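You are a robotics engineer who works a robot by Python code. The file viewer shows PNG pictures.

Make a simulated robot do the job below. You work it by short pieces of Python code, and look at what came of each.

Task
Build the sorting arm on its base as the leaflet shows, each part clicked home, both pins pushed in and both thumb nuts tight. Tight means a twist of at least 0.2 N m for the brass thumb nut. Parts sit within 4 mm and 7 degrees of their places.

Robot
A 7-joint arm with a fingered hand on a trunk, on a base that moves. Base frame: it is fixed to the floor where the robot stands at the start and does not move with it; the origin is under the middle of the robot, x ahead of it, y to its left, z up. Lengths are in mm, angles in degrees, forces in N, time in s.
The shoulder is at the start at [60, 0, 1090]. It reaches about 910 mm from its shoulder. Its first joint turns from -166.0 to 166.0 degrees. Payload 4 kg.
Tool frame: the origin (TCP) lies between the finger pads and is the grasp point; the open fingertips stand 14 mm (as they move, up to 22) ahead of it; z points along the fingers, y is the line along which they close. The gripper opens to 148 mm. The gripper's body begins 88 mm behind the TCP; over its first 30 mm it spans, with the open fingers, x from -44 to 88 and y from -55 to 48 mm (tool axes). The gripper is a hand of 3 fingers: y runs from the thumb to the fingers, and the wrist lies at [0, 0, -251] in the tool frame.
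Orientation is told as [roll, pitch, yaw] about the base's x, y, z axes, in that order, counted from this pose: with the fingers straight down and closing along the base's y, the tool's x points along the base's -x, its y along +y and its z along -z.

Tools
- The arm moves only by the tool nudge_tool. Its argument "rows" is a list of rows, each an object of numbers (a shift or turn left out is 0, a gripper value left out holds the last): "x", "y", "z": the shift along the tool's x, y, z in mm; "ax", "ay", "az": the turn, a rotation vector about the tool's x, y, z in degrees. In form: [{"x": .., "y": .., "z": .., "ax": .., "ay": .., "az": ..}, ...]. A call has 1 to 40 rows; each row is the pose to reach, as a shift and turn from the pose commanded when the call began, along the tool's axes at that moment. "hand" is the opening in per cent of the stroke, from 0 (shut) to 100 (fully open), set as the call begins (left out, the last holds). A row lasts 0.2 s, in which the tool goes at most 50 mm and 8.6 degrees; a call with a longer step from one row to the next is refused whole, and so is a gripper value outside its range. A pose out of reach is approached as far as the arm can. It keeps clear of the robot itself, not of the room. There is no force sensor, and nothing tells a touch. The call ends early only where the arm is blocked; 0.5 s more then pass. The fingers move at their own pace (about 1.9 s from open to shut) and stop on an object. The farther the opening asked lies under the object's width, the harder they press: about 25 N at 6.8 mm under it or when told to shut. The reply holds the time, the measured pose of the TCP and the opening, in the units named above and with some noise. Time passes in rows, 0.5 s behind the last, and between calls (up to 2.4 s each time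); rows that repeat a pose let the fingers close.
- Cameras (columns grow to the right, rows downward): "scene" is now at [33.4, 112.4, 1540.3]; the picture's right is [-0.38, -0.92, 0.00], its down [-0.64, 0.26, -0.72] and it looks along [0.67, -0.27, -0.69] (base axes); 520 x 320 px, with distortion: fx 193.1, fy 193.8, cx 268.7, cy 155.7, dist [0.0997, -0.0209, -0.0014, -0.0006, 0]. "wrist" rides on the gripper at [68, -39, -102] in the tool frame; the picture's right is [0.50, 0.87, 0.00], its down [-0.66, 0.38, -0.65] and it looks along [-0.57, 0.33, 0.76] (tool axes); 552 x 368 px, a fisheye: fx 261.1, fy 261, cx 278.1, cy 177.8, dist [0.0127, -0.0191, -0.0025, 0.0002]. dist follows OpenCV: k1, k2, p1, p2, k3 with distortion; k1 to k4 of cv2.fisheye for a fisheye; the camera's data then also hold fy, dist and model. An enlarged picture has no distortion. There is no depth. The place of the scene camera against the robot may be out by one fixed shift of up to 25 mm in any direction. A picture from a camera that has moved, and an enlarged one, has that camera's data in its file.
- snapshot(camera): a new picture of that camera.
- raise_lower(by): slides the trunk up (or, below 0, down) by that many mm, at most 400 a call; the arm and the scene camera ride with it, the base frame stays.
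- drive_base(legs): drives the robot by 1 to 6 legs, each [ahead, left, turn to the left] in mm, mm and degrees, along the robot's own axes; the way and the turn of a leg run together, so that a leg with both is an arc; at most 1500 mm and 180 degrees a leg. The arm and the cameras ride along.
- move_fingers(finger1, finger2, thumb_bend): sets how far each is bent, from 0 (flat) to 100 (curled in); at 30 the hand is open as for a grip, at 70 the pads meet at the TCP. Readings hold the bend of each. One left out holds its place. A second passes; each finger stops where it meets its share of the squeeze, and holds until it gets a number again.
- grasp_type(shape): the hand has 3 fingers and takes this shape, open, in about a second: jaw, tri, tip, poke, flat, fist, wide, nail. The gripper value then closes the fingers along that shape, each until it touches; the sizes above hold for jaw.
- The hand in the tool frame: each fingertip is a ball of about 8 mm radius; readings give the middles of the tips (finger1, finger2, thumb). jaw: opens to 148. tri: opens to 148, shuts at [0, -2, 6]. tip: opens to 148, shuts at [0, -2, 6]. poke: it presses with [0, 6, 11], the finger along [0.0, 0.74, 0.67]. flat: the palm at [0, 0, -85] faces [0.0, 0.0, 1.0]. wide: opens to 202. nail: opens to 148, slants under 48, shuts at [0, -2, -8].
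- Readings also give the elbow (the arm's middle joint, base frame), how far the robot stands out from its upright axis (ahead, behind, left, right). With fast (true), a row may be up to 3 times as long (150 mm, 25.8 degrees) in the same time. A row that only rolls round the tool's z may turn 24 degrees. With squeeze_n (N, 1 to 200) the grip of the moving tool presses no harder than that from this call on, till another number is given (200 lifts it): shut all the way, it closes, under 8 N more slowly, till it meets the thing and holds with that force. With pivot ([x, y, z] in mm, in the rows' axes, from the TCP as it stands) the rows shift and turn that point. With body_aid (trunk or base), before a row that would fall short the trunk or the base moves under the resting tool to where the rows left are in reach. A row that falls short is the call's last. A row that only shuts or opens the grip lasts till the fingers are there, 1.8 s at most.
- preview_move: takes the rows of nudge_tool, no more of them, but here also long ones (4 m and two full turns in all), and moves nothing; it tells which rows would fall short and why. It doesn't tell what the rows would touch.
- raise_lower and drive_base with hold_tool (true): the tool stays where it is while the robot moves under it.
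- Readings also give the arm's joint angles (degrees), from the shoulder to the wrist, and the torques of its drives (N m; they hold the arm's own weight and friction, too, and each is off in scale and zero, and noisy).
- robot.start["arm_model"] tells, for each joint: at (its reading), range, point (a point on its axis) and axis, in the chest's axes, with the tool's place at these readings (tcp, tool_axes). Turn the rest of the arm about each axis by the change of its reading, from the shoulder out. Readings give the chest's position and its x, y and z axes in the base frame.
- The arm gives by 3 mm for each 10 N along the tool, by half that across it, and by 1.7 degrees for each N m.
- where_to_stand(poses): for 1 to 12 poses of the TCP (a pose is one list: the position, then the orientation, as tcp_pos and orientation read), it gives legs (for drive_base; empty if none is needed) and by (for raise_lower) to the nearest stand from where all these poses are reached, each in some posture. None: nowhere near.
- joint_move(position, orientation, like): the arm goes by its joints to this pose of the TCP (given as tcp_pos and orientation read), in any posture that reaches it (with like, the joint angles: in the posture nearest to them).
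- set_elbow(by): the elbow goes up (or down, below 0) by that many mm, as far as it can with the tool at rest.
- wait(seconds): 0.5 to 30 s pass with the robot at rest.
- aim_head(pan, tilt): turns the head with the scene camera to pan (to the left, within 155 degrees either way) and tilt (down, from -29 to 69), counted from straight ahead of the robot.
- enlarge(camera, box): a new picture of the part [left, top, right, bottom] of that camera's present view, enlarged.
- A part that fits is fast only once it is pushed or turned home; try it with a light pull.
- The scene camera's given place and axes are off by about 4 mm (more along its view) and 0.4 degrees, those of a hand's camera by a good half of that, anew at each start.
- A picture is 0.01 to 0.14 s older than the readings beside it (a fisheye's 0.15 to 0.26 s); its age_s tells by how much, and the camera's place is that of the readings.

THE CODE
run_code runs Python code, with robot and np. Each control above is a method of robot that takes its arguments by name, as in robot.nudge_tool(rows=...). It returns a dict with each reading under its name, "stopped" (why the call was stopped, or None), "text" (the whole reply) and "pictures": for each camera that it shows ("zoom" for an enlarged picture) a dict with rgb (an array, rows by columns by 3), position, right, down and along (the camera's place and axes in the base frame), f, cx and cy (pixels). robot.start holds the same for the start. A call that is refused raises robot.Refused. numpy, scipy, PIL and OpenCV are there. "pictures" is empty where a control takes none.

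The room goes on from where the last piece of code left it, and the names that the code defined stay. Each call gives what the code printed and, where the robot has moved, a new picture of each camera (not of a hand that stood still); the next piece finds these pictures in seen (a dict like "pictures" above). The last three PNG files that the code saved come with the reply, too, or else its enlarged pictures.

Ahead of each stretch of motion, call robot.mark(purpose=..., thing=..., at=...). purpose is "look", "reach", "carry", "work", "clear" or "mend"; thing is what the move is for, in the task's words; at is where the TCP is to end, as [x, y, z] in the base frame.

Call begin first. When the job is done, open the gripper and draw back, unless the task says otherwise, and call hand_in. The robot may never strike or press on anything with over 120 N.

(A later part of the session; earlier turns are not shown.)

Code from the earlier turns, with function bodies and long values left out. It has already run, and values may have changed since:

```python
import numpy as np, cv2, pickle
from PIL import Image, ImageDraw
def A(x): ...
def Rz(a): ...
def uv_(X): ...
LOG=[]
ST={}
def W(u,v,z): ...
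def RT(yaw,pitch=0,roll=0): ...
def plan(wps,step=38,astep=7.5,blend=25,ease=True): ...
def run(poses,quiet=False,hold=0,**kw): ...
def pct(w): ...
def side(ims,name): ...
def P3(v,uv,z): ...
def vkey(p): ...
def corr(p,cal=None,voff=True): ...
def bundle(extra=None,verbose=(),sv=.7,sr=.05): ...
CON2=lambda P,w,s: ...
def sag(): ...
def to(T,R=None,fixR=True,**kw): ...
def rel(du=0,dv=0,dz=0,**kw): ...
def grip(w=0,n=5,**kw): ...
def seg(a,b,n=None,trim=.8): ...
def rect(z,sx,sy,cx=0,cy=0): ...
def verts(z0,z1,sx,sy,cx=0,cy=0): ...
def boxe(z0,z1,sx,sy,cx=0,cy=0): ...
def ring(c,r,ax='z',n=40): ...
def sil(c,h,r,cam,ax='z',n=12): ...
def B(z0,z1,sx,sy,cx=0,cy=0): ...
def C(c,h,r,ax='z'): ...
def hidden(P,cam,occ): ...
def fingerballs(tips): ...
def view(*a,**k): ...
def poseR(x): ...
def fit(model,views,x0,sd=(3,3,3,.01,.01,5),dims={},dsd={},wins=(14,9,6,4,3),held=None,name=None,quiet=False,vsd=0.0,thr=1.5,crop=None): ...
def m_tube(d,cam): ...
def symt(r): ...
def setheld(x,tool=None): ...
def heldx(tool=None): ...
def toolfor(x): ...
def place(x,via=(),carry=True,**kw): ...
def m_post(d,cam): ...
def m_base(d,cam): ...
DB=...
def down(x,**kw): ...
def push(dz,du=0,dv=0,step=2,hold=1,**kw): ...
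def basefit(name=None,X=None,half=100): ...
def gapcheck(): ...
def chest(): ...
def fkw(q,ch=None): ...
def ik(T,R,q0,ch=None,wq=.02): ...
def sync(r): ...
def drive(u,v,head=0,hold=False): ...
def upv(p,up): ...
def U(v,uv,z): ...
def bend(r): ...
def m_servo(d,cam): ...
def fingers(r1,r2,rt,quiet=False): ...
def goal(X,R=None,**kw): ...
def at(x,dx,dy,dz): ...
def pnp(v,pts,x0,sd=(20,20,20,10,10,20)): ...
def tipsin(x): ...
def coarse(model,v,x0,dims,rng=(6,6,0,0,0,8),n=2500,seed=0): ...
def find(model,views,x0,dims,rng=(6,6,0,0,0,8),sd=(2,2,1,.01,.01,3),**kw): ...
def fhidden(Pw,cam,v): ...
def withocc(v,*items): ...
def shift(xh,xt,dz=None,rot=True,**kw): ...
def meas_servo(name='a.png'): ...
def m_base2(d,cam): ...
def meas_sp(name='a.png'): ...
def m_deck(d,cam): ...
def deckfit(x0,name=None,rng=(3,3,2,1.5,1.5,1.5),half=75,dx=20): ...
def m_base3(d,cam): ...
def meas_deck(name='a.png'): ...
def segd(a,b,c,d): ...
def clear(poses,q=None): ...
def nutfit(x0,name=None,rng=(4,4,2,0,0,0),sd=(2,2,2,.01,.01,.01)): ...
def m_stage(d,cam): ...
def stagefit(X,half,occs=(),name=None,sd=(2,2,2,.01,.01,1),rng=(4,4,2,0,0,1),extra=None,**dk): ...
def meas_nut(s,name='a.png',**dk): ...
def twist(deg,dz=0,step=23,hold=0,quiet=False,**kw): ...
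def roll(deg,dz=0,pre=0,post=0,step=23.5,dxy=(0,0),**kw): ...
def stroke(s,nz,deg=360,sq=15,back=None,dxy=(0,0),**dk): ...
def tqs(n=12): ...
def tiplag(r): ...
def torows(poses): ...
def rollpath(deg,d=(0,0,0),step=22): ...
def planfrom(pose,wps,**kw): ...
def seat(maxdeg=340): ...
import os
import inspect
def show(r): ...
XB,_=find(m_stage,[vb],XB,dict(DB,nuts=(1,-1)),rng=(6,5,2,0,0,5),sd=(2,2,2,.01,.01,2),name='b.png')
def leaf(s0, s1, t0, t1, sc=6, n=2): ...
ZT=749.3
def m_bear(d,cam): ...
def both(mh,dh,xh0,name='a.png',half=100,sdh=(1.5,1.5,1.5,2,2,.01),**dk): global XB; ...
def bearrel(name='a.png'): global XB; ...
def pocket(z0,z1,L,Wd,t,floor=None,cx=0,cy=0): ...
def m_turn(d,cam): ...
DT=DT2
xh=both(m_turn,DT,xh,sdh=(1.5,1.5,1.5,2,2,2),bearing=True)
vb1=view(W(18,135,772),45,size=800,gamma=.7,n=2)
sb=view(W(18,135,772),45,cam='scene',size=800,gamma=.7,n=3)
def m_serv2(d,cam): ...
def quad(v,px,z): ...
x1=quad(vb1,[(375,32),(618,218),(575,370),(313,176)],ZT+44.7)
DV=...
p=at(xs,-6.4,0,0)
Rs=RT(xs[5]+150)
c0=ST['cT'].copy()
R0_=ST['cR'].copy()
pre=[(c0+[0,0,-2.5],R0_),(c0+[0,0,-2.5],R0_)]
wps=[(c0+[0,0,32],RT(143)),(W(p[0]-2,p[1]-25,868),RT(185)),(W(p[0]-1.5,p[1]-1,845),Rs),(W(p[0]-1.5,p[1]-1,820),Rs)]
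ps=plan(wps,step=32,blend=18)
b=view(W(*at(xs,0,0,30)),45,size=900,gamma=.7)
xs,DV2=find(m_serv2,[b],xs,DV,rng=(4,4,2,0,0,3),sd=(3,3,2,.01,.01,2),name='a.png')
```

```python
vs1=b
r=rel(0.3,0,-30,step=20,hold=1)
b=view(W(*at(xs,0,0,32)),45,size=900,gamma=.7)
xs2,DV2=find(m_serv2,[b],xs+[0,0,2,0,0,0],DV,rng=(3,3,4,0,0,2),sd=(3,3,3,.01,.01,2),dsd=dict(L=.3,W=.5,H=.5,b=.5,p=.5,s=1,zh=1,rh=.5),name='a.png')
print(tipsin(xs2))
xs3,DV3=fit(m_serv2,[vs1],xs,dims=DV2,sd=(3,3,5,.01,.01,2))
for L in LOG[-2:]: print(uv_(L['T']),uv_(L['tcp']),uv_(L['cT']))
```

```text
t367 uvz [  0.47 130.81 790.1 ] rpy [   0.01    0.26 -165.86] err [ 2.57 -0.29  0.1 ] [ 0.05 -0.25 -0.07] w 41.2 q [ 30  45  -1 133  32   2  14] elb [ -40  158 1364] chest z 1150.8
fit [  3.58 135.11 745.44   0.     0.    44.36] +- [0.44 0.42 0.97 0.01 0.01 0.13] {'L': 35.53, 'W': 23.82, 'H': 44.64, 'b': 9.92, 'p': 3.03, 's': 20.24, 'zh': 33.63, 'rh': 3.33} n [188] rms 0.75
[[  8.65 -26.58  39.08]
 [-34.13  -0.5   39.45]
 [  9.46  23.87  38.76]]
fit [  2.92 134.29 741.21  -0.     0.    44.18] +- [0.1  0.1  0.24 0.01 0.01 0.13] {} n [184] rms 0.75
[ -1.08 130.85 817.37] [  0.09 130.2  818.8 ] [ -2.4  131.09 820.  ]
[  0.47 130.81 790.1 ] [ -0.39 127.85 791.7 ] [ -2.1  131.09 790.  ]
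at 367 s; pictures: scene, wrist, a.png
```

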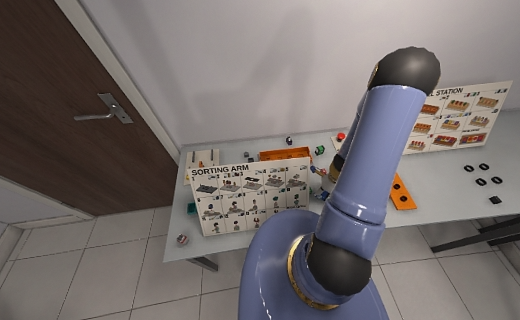

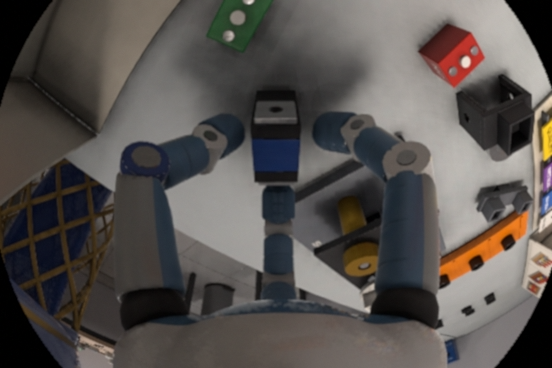

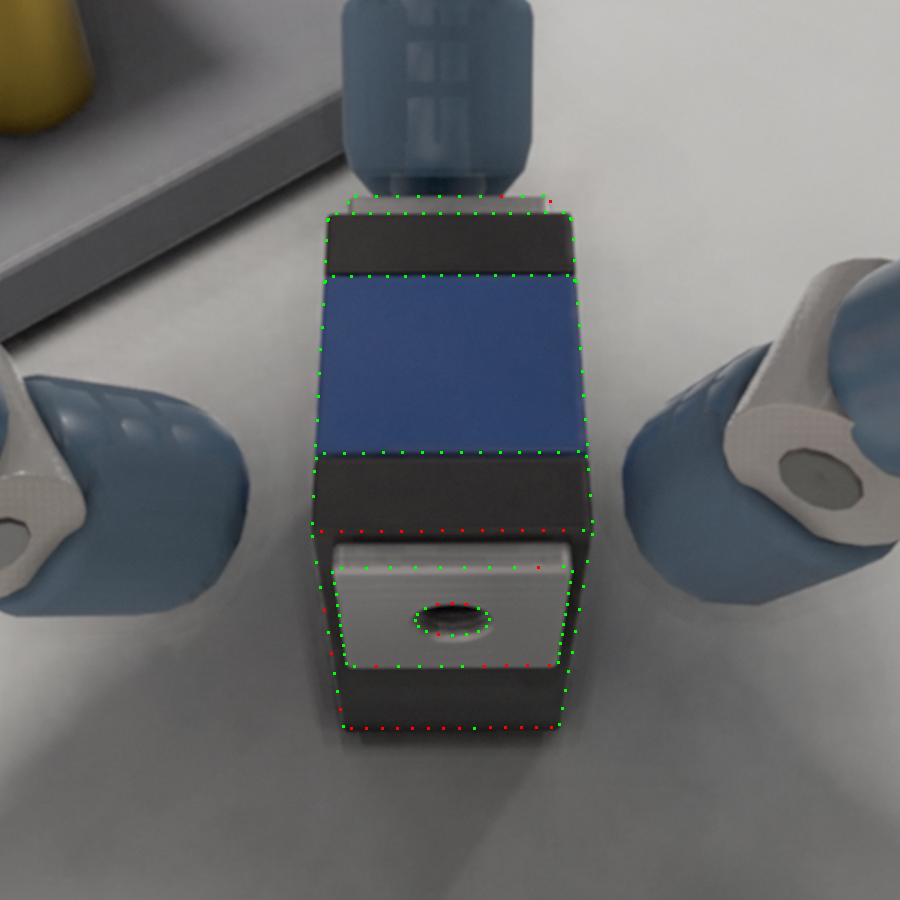

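```python
vb=view(W(-10,40,790),85,size=1000,gamma=.7)
xb_,_=find(m_stage,[withocc(vb,(xs2,m_serv2,DV2))],XB,dict(DB,nuts=(1,-1),bearing=True),rng=(4,4,5,0,0,1),sd=(3,3,4,.01,.01,.3),name='a.png')
print(XB)
```

```text
fit [-13.97 -14.4  759.97  -0.     0.    -7.82] +- [0.45 0.46 0.42 0.01 0.01 0.22] {} n [69] rms 0.68
[-13.82 -12.93 763.37  -0.     0.    -8.1 ]
at 367 s; pictures: a.png
```

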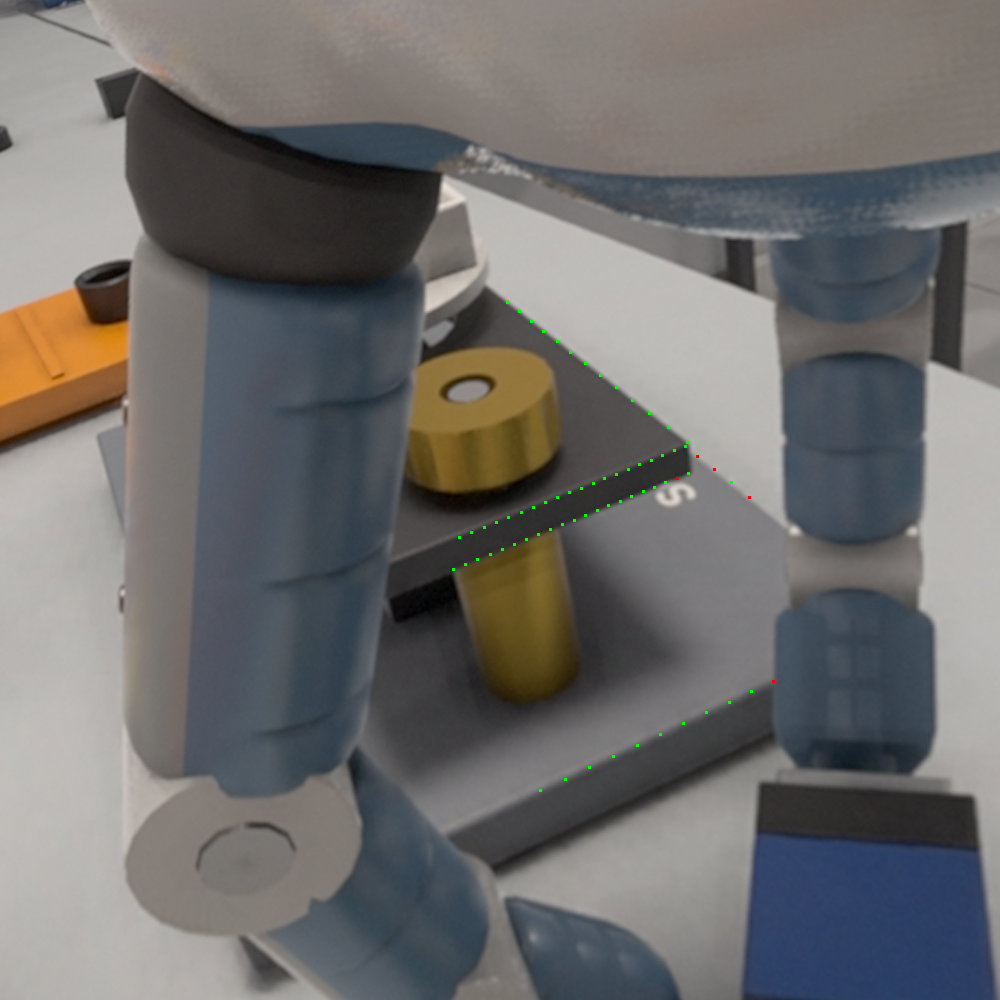

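```python
DV={k:v*0.995 for k,v in DV2.items()}
xs,_=fit(m_serv2,[b],xs2,dims=DV,sd=(3,3,3,.01,.01,2));print(tipsin(xs))
def centre(x,want,gain=.85):
    c_=(ST['T']-W(*x[:3]))@poseR(x);e=A(want)-c_;print('tcp in part',c_);return Rz(x[5])@(e*[gain,gain,1])
d=centre(xs,(-6.4,0,40.3))
r=rel(*d,step=5,ease=False)
r=grip(15,5,squeeze_n=15);print(tiplag(r))
b=view(ST['T']+ST['R']@A([0,0,8]),45,size=900,gamma=.7)
xh,_=find(m_serv2,[b],xs,DV,rng=(3,3,2,2,2,4),sd=(3,3,3,3,3,3),name='a.png')
print(tipsin(xh))
```

```text
fit [  3.84 135.35 746.16   0.     0.    44.36] +- [0.09 0.09 0.17 0.01 0.01 0.13] {} n [179] rms 0.63
[[  8.3  -26.58  38.36]
 [-34.49  -0.49  38.73]
 [  9.11  23.87  38.04]]
tcp in part [-5.58 -0.9  43.94]
t367 uvz [ -0.05 132.1  785.47] rpy [  -0.03    0.44 -165.98] err [ 3.08  0.95 -0.89] [ 0.13 -0.42 -0.19] w 41.2 q [ 30  46  -1 133  32   1  14] elb [ -39  153 1360] chest z 1150.8
t369 uvz [ -0.19 132.12 785.27] rpy [  -0.05    0.42 -165.99] err [ 2.93  0.97 -1.08] [ 0.15 -0.4  -0.2 ] w 27.6 q [ 30  46  -1 133  32   1  14] elb [ -39  153 1360] chest z 1150.8
   tips [[17.0, 9.7, 4.7], [-15.5, 8.4, 5.3], [0.7, -19.8, 4.9]] [64.0, 65.0, 63.0]
(array([-0.,  2.,  2.]), array([19.6, 17.6, 19.8]))
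fit [  5.77 136.48 750.03  -1.5   -0.17  44.57] +- [0.21 0.17 0.17 0.2  0.24 0.17] {} n [176] rms 0.78
[[  1.94 -16.56  30.37]
 [-25.37   1.1   29.45]
 [  2.9   17.13  30.78]]
at 369 s; pictures: scene, wrist, a.png
```

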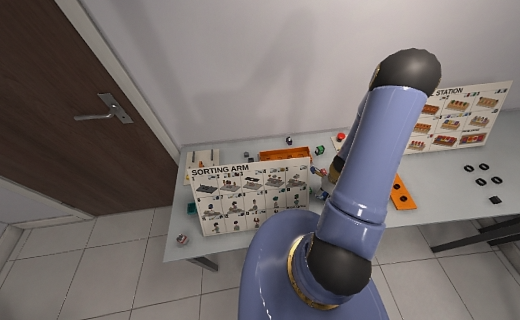

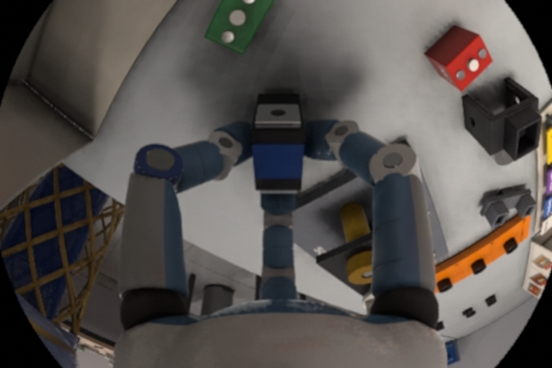

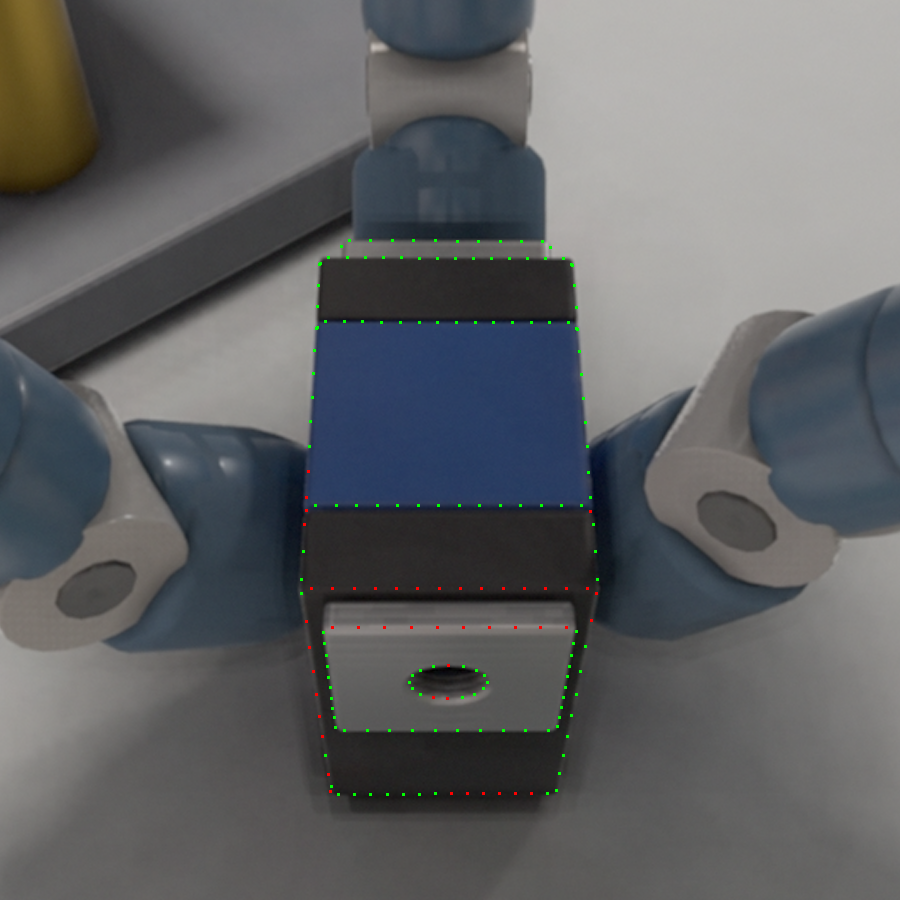

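```python
setheld(xh)
xg=A([XB[0]-1.5,XB[1]-.5,762.8+74,0,0,XB[5]+.3]);Tg,Rg=toolfor(xg)
robot.mark(purpose='carry',thing='blue shoulder servo',at=[float(x) for x in Tg+[0,0,-19]])
wps=[(ST['cT']+[0,0,40],ST['cR']),(W(-5,105,878),RT(183)),(Tg+[0,0,16],Rg),(Tg,Rg)]
ps=plan(wps,step=32,blend=16);clear(ps);r=run(ps,hold=2)
def stack_view(half=60,z=70,size=1000,gamma=.7): return view(W(*at(XB,0,0,z)),half,size=size,gamma=gamma)
b=stack_view(50,85)
xh,_=find(m_serv2,[b],heldx(),DV,rng=(2,2,2,1,1,2),sd=(2,2,2,2,2,2),name='b.png')
xt,_=find(m_turn,[withocc(b,(xh,m_serv2,DV))],np.r_[XB[:2],XB[2]+40.9,0,0,XB[5]],DT,rng=(3,3,3,0,0,2),sd=(2,2,2,.01,.01,1),name='c.png')
side([Image.open('b.png'),Image.open('c.png')],'a.png')
vb=view(W(*at(XB,0,0,30)),100,size=1000,gamma=.7)
XB,_=find(m_stage,[withocc(vb,(xh,m_serv2,DV),(xt,m_turn,DT))],XB,dict(DB,nuts=(1,-1),bearing=True),rng=(3,3,3,0,0,1),sd=(2,2,2,.01,.01,1),name='b.png')
os.remove('c.png')
print(Rz(-XB[5])@(xh[:3]-xt[:3]),xh[3:]-xt[3:],Rz(-XB[5])@(xh[:3]-XB[:3]),Rz(-XB[5])@(xt[:3]-XB[:3]))
```

```text
held [ 6.58 -2.75 35.3 ]
gaps {'fore': 74, 'upper': 270, 'hand': 50, 'fing': 35, 'cam': 24} q end [ 29.  39. -27. 121.  40.  29.  42.]
t372 uvz [-21.26 -11.39 872.96] rpy [ -1.74   1.11 141.73] err [1.82 0.62 1.02] [-0.15 -0.51  0.1 ] w 27.1 q [ 29  39 -27 121  41  29  40] elb [ -67  163 1394] chest z 1150.8
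fit [-12.31 -12.61 837.72   0.5    0.17  -6.06] +- [0.12 0.14 0.14 0.2  0.13 0.16] {} n [185] rms 0.78
fit [-13.21 -11.84 806.07  -0.    -0.    -8.36] +- [0.14 0.09 0.48 0.01 0.01 0.27] {} n [123] rms 0.79
fit [-13.97 -13.08 764.4   -0.     0.    -8.24] +- [0.09 0.09 0.2  0.01 0.01 0.09] {} n [133] rms 0.8
[ 1.01 -0.64 31.66] [0.5  0.17 2.29] [ 1.57  0.71 73.32] [ 0.57  1.34 41.67]
at 372 s; pictures: scene, wrist, a.png, b.png
```

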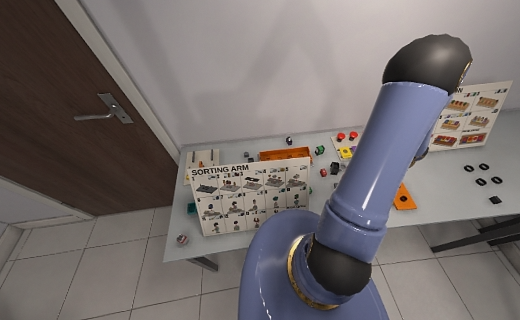

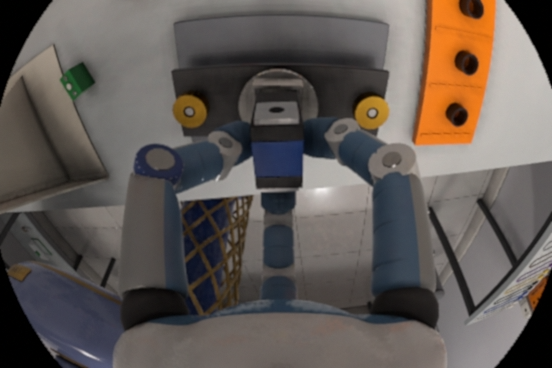

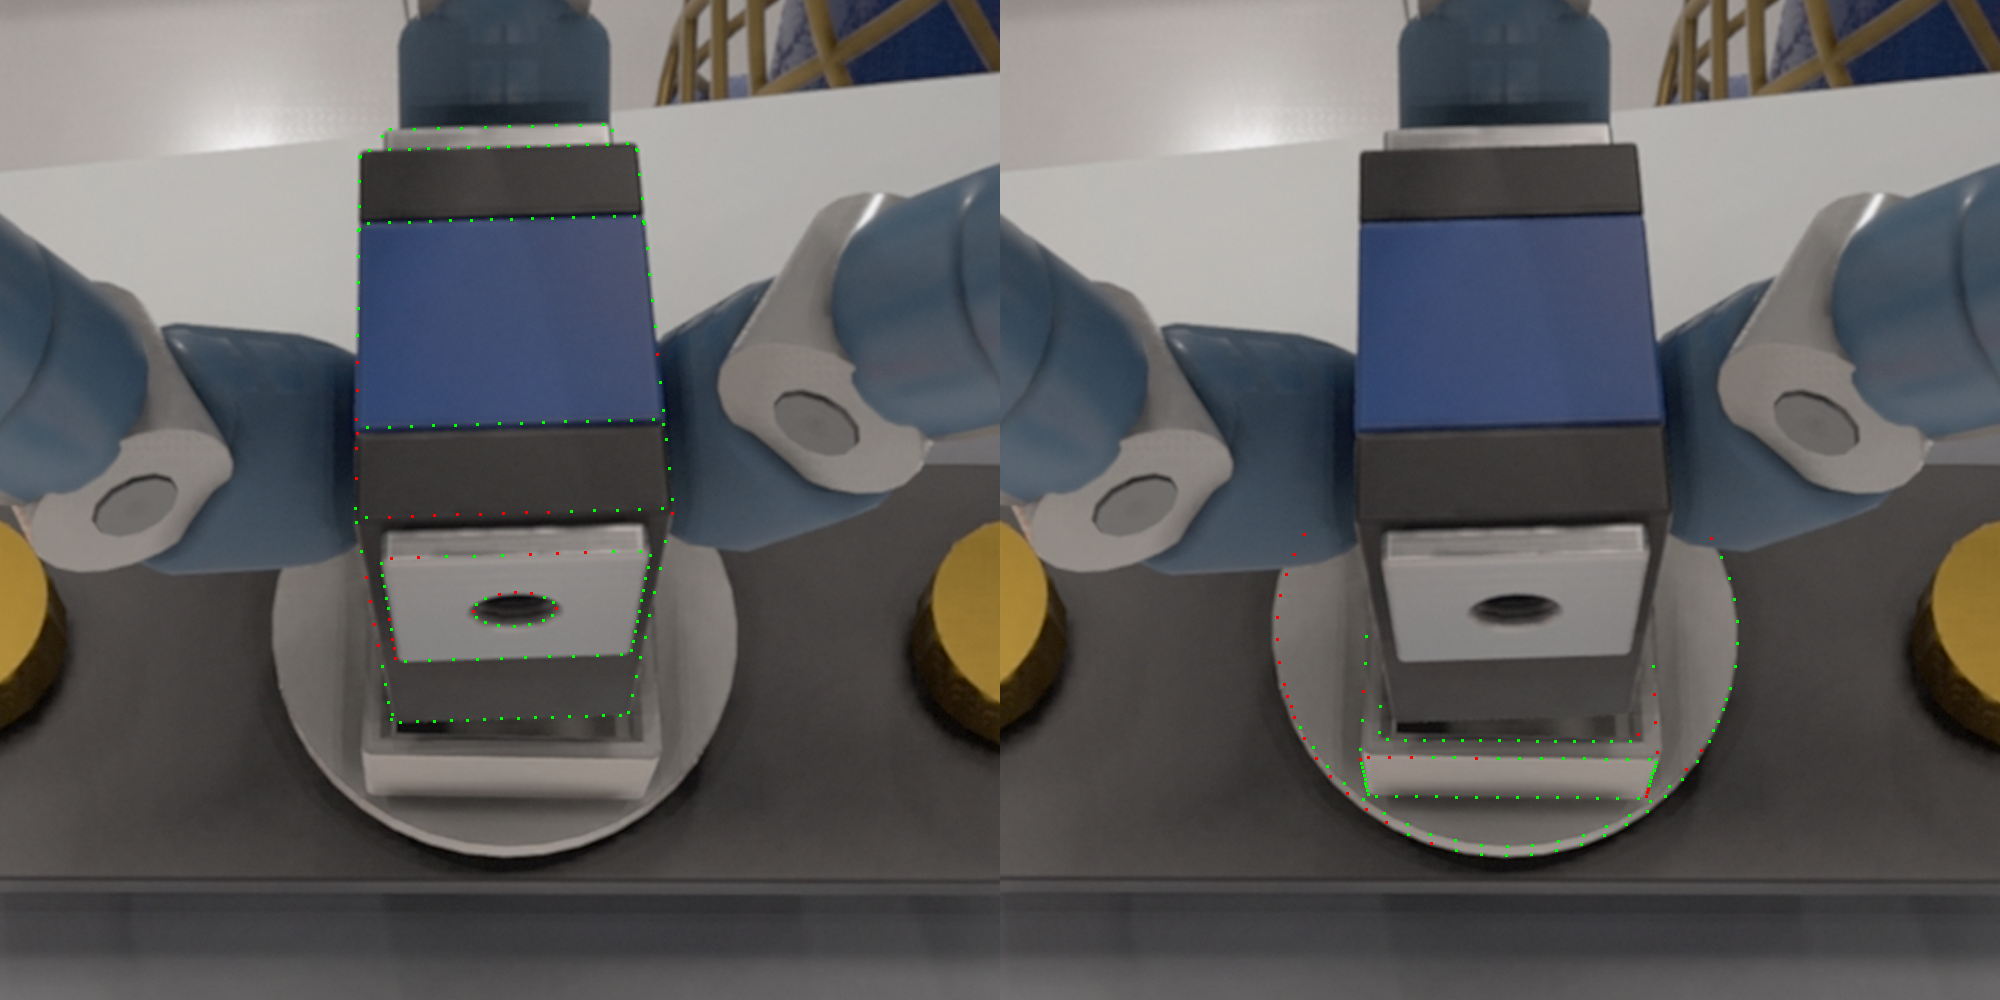

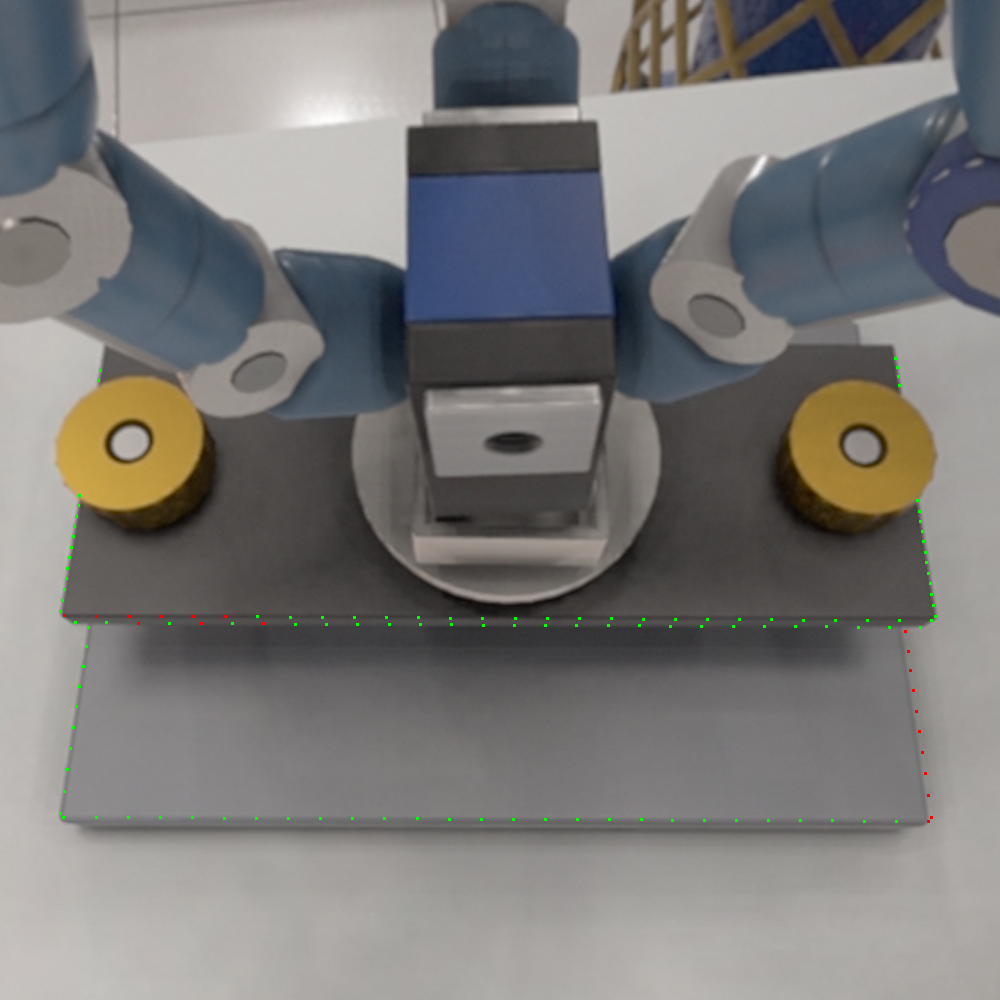

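```python
def pair(mh,dh,mt,dt,xt0,z,half=50,name='a.png',sdh=(2,2,2,2,2,2),sdt=(2,2,2,.01,.01,1),xh0=None,gamma=.7,rngt=(3,3,3,0,0,2),n=1,occ2=()):
    b=view(W(*at(xt0,0,0,z)),half,size=1000,gamma=gamma,n=n)
    xh0=heldx() if xh0 is None else xh0
    xh,_=find(mh,[withocc(b,(xt0,mt,dt),*occ2)],xh0,dh,rng=(2,2,2,1,1,2),sd=sdh,name='b.png')
    xt,_=find(mt,[withocc(b,(xh,mh,dh),*occ2)],xt0,dt,rng=rngt,sd=sdt,name='c.png')
    side([Image.open('b.png').resize((900,900)),Image.open('c.png').resize((900,900))],name);os.remove('b.png');os.remove('c.png')
    dy=(xh[5]-xt[5]+90)%180-90
    print('held-target',Rz(-xt[5])@(xh[:3]-xt[:3]),'rot',np.r_[xh[3:5]-xt[3:5],dy],'J2',ST['r']['joint torques'][1]);setheld(xh);ST['b']=b;return xh,xt
def align(xh,xt,z,gain=.8,gr=.9,off=(0,0),**kw):
    """bring the held part over the target, z above the target's origin"""
    g=A(xh).copy();p=at(xt,off[0],off[1],z);g[:2]+=gain*(p[:2]-xh[:2]);g[2]=p[2]
    g[3:5]+=gr*(xt[3:5]-xh[3:5]);g[5]+=gr*((xt[5]-xh[5]+90)%180-90)
    kw.setdefault('step',4);kw.setdefault('hold',2);return shift(xh,g,**kw)
open('lib28.py','w').write(inspect.getsource(pair)+inspect.getsource(align)) if False else None
setheld(xh)
r=align(xh,xt,28.5)
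xh,xt=pair(m_serv2,DV,m_turn,DT,xt,42)
```

```text
held [ 7.1  -3.51 35.5 ]
t372 uvz [-23.24  -9.21 867.5 ] rpy [ -1.42   1.34 139.38] err [ 0.59  1.58 -1.25] [-0.11 -0.34 -0.2 ] w 27.5 q [ 28  39 -27 122  42  28  42] elb [ -68  161 1390] chest z 1150.8
fit [-14.22 -10.95 832.36   0.09  -0.06  -8.99] +- [0.13 0.15 0.14 0.22 0.14 0.16] {} n [188] rms 0.75
fit [-13.26 -12.09 804.37  -0.    -0.    -8.86] +- [0.14 0.08 0.46 0.01 0.01 0.26] {} n [124] rms 0.73
held-target [-1.12  0.98 27.99] rot [ 0.09 -0.06 -0.12] J2 -14.07
held [ 7.16 -3.68 35.42]
at 372 s; pictures: scene, wrist, a.png
```

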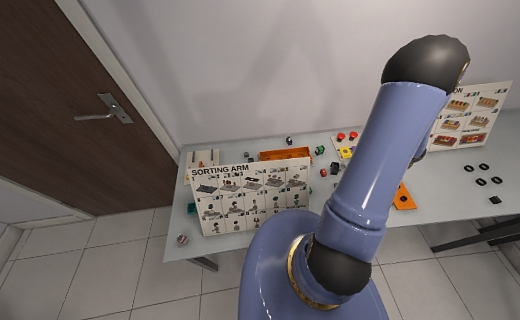

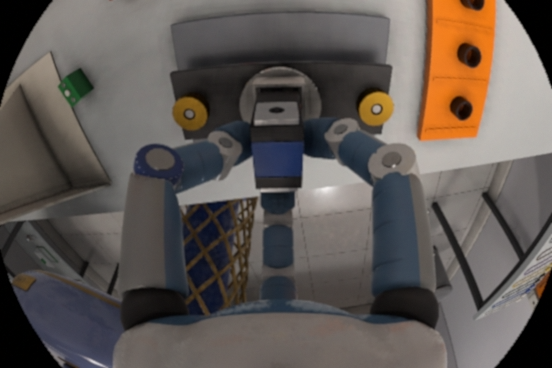

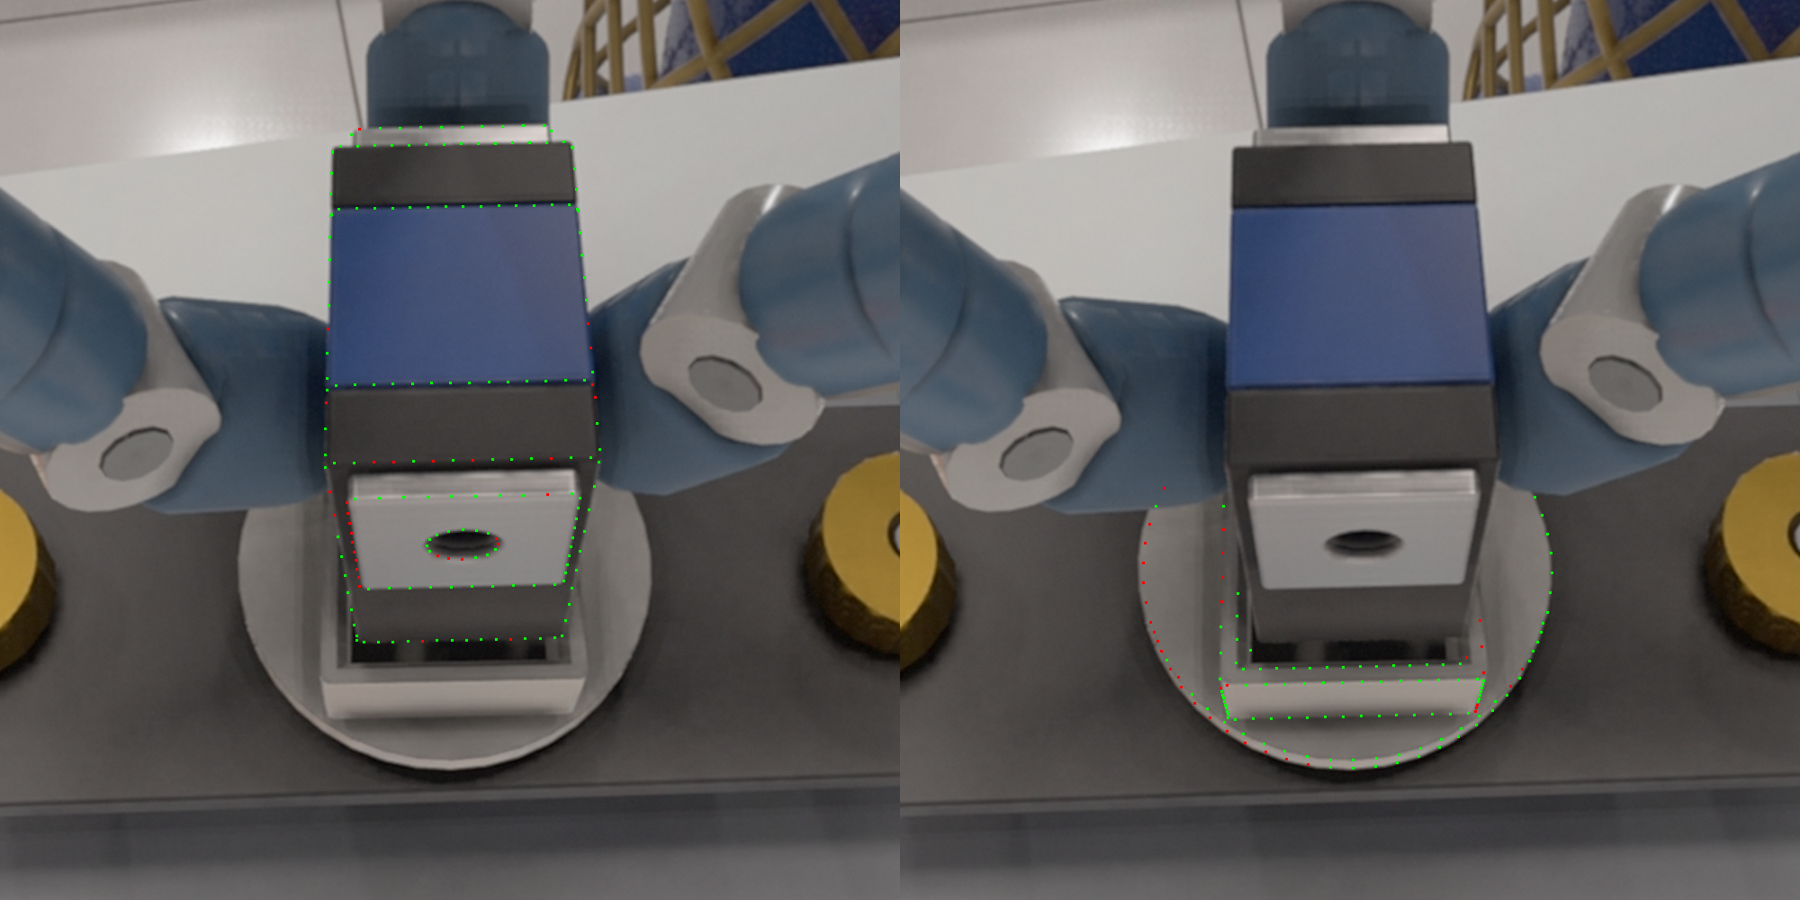

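```python
r=align(xh,xt,27.2,gain=.6,hold=0)
r=rel(0,0,-5,step=2.5,hold=1,ease=False)
xh,xt=pair(m_serv2,DV,m_turn,DT,xt,40)
```

```text
t373 uvz [-22.39 -11.01 867.38] rpy [ -1.32   1.24 139.52] err [ 0.84  0.43 -0.58] [-0.04 -0.25 -0.16] w 27.5 q [ 28  39 -27 121  42  28  42] elb [ -66  160 1391] chest z 1150.8
t374 uvz [-21.79 -11.99 864.01] rpy [ -1.43   1.33 139.4 ] err [ 1.44 -0.55  1.04] [-0.01 -0.39 -0.28] w 27.6 q [ 29  40 -27 121  43  28  42] elb [ -68  157 1391] chest z 1150.8
fit [-13.06 -13.75 828.75  -0.18   0.05  -9.19] +- [0.22 0.18 0.17 0.25 0.2  0.16] {} n [168] rms 0.76
fit [-12.73 -13.51 803.97  -0.    -0.    -9.08] +- [0.14 0.09 0.47 0.01 0.01 0.26] {} n [125] rms 0.79
held-target [-0.29 -0.28 24.78] rot [-0.18  0.05 -0.11] J2 -14.28
held [ 6.95 -3.46 35.53]
at 374 s; pictures: scene, wrist, a.png
```

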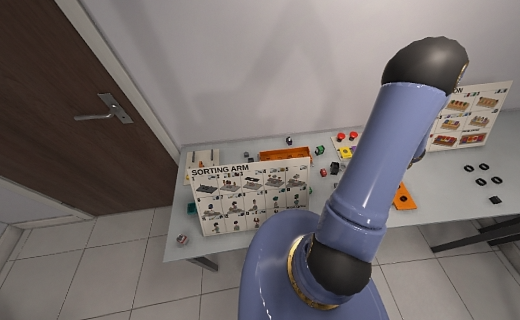

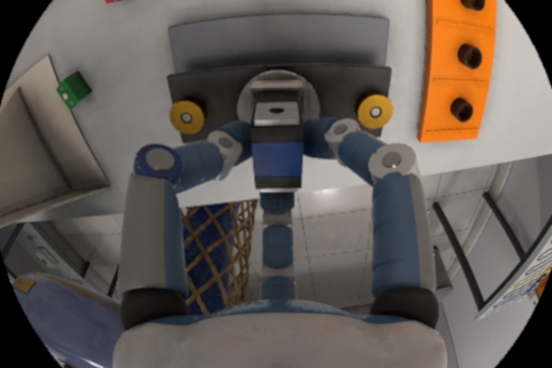

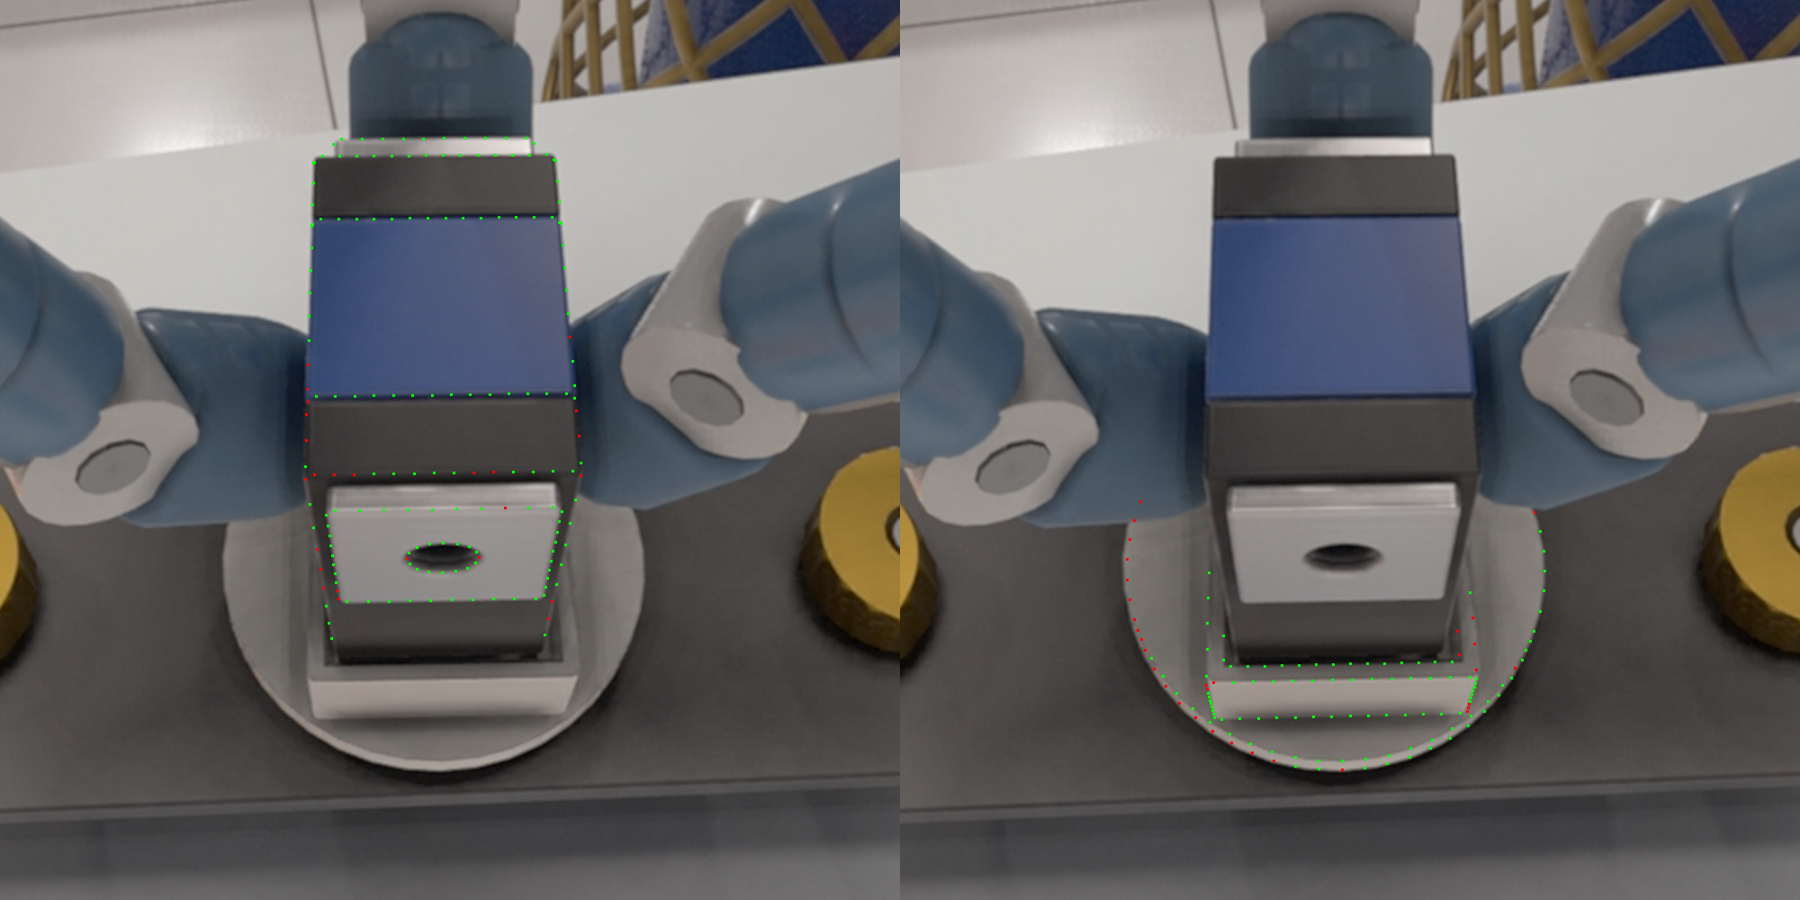

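```python
r=rel(0.1,0.1,-11,step=4,hold=1)
xh,xt=pair(m_serv2,DV,m_turn,DT,xt,34);cz0=ST['cT'][2];print(cz0,tipsin(xh)[:,2])
robot.mark(purpose='work',thing='blue shoulder servo',at=[float(x) for x in ST['T']+[0,0,-2]])
r=rel(0,0,-4.5,step=2.3,ease=False)
xh,xt=pair(m_serv2,DV,m_turn,DT,xt,34,xh0=xh);print(tipsin(xh)[:,2])
```

```text
t375 uvz [-21.91 -12.38 853.52] rpy [ -1.4    1.24 139.45] err [ 1.22 -1.04  1.56] [ 0.02 -0.31 -0.24] w 27.5 q [ 30  41 -25 121  44  26  40] elb [ -63  153 1385] chest z 1150.9
fit [-13.04 -13.98 818.93  -0.04  -0.09  -9.74] +- [0.21 0.21 0.17 0.29 0.21 0.16] {} n [164] rms 0.78
fit [-13.44 -14.25 803.02  -0.    -0.    -8.79] +- [0.14 0.08 0.45 0.01 0.01 0.26] {} n [121] rms 0.76
held-target [ 0.36  0.33 15.91] rot [-0.04 -0.09 -0.95] J2 -13.11
held [ 7.02 -3.7  34.86]
851.9643017763948 [29.65 29.38 30.2 ]
t376 uvz [-22.61 -12.25 851.57] rpy [ -1.4    1.47 139.38] err [ 0.51 -0.91  4.1 ] [-0.13 -0.48 -0.31] w 28.0 q [ 30  42 -25 121  44  26  40] elb [ -65  151 1381] chest z 1150.4
fit [-13.82 -13.85 817.88   0.62  -0.52  -9.59] +- [0.21 0.2  0.17 0.28 0.19 0.17] {} n [168] rms 0.8
fit [-13.52 -14.34 804.79  -0.    -0.    -8.24] +- [0.12 0.06 0.36 0.01 0.01 0.23] {} n [130] rms 0.73
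held-target [-0.37  0.44 13.09] rot [ 0.62 -0.52 -1.35] J2 -10.01
held [ 6.85 -3.68 33.97]
[30.29 28.34 29.46]
at 376 s; pictures: scene, wrist, a.png
```

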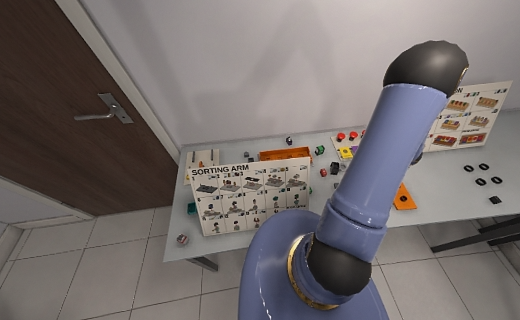

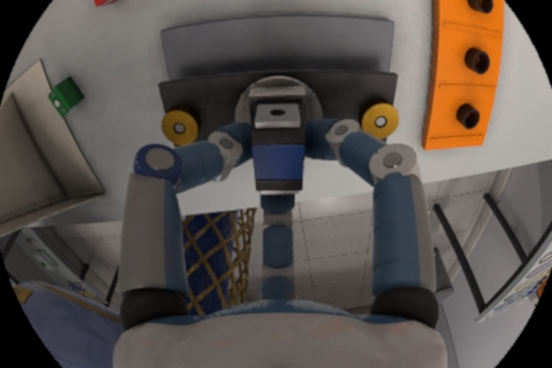

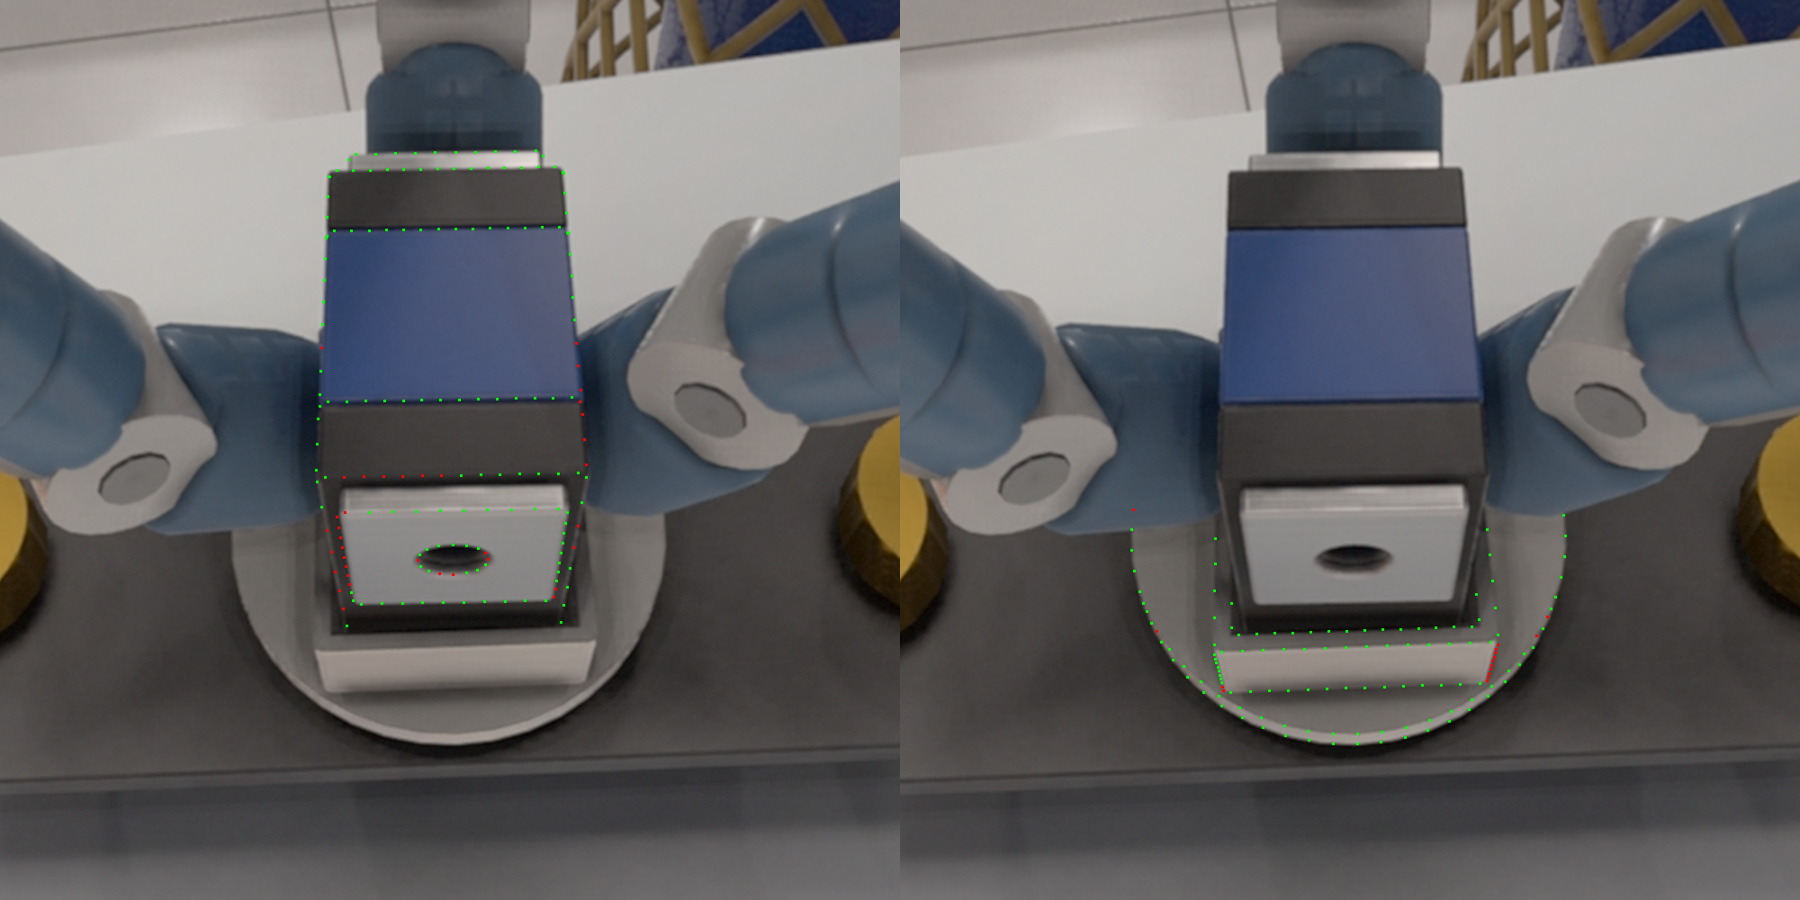

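```python
r=rel(0,0,-2,step=2,ease=False);print(r['joint torques'][1])
xh,xt=pair(m_serv2,DV,m_turn,DT,xt,34,xh0=xh);print(tipsin(xh)[:,2])
r=rel(0,0,853.8-ST['cT'][2],step=4.2,hold=1,ease=False)
xh,xt=pair(m_serv2,DV,m_turn,DT,xt,34,xh0=xh);print(tipsin(xh)[:,2])
```

```text
t376 uvz [-22.72 -12.23 851.28] rpy [ -1.41   1.53 139.37] err [ 0.41 -0.89  5.82] [-0.16 -0.54 -0.31] w 28.1 q [ 31  42 -25 121  44  26  40] elb [ -62  150 1385] chest z 1150.3
-8.4
fit [-14.05 -13.86 817.57   0.63  -0.46  -9.57] +- [0.23 0.2  0.18 0.29 0.2  0.17] {} n [166] rms 0.78
fit [-13.63 -14.43 804.6   -0.    -0.    -8.31] +- [0.13 0.07 0.37 0.01 0.01 0.23] {} n [131] rms 0.76
held-target [-0.5   0.5  12.97] rot [ 0.63 -0.46 -1.26] J2 -8.4
held [ 6.73 -3.57 34.  ]
[29.45 28.32 29.49]
t377 uvz [-21.94 -10.34 854.  ] rpy [ -1.37   1.37 139.58] err [1.19 1.   0.2 ] [-0.08 -0.38 -0.11] w 28.0 q [ 30  41 -25 121  44  26  40] elb [ -64  152 1382] chest z 1150.1
fit [-13.39 -12.14 819.32   0.29   0.05  -9.37] +- [0.21 0.21 0.17 0.29 0.2  0.17] {} n [171] rms 0.76
fit [-13.13 -12.6  805.72  -0.    -0.    -8.03] +- [0.13 0.07 0.4  0.01 0.01 0.24] {} n [129] rms 0.81
held-target [-0.32  0.42 13.6 ] rot [ 0.29  0.05 -1.34] J2 -14.04
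held [ 6.84 -3.34 34.95]
[29.78 29.14 30.36]
at 377 s; pictures: scene, wrist, a.png
```

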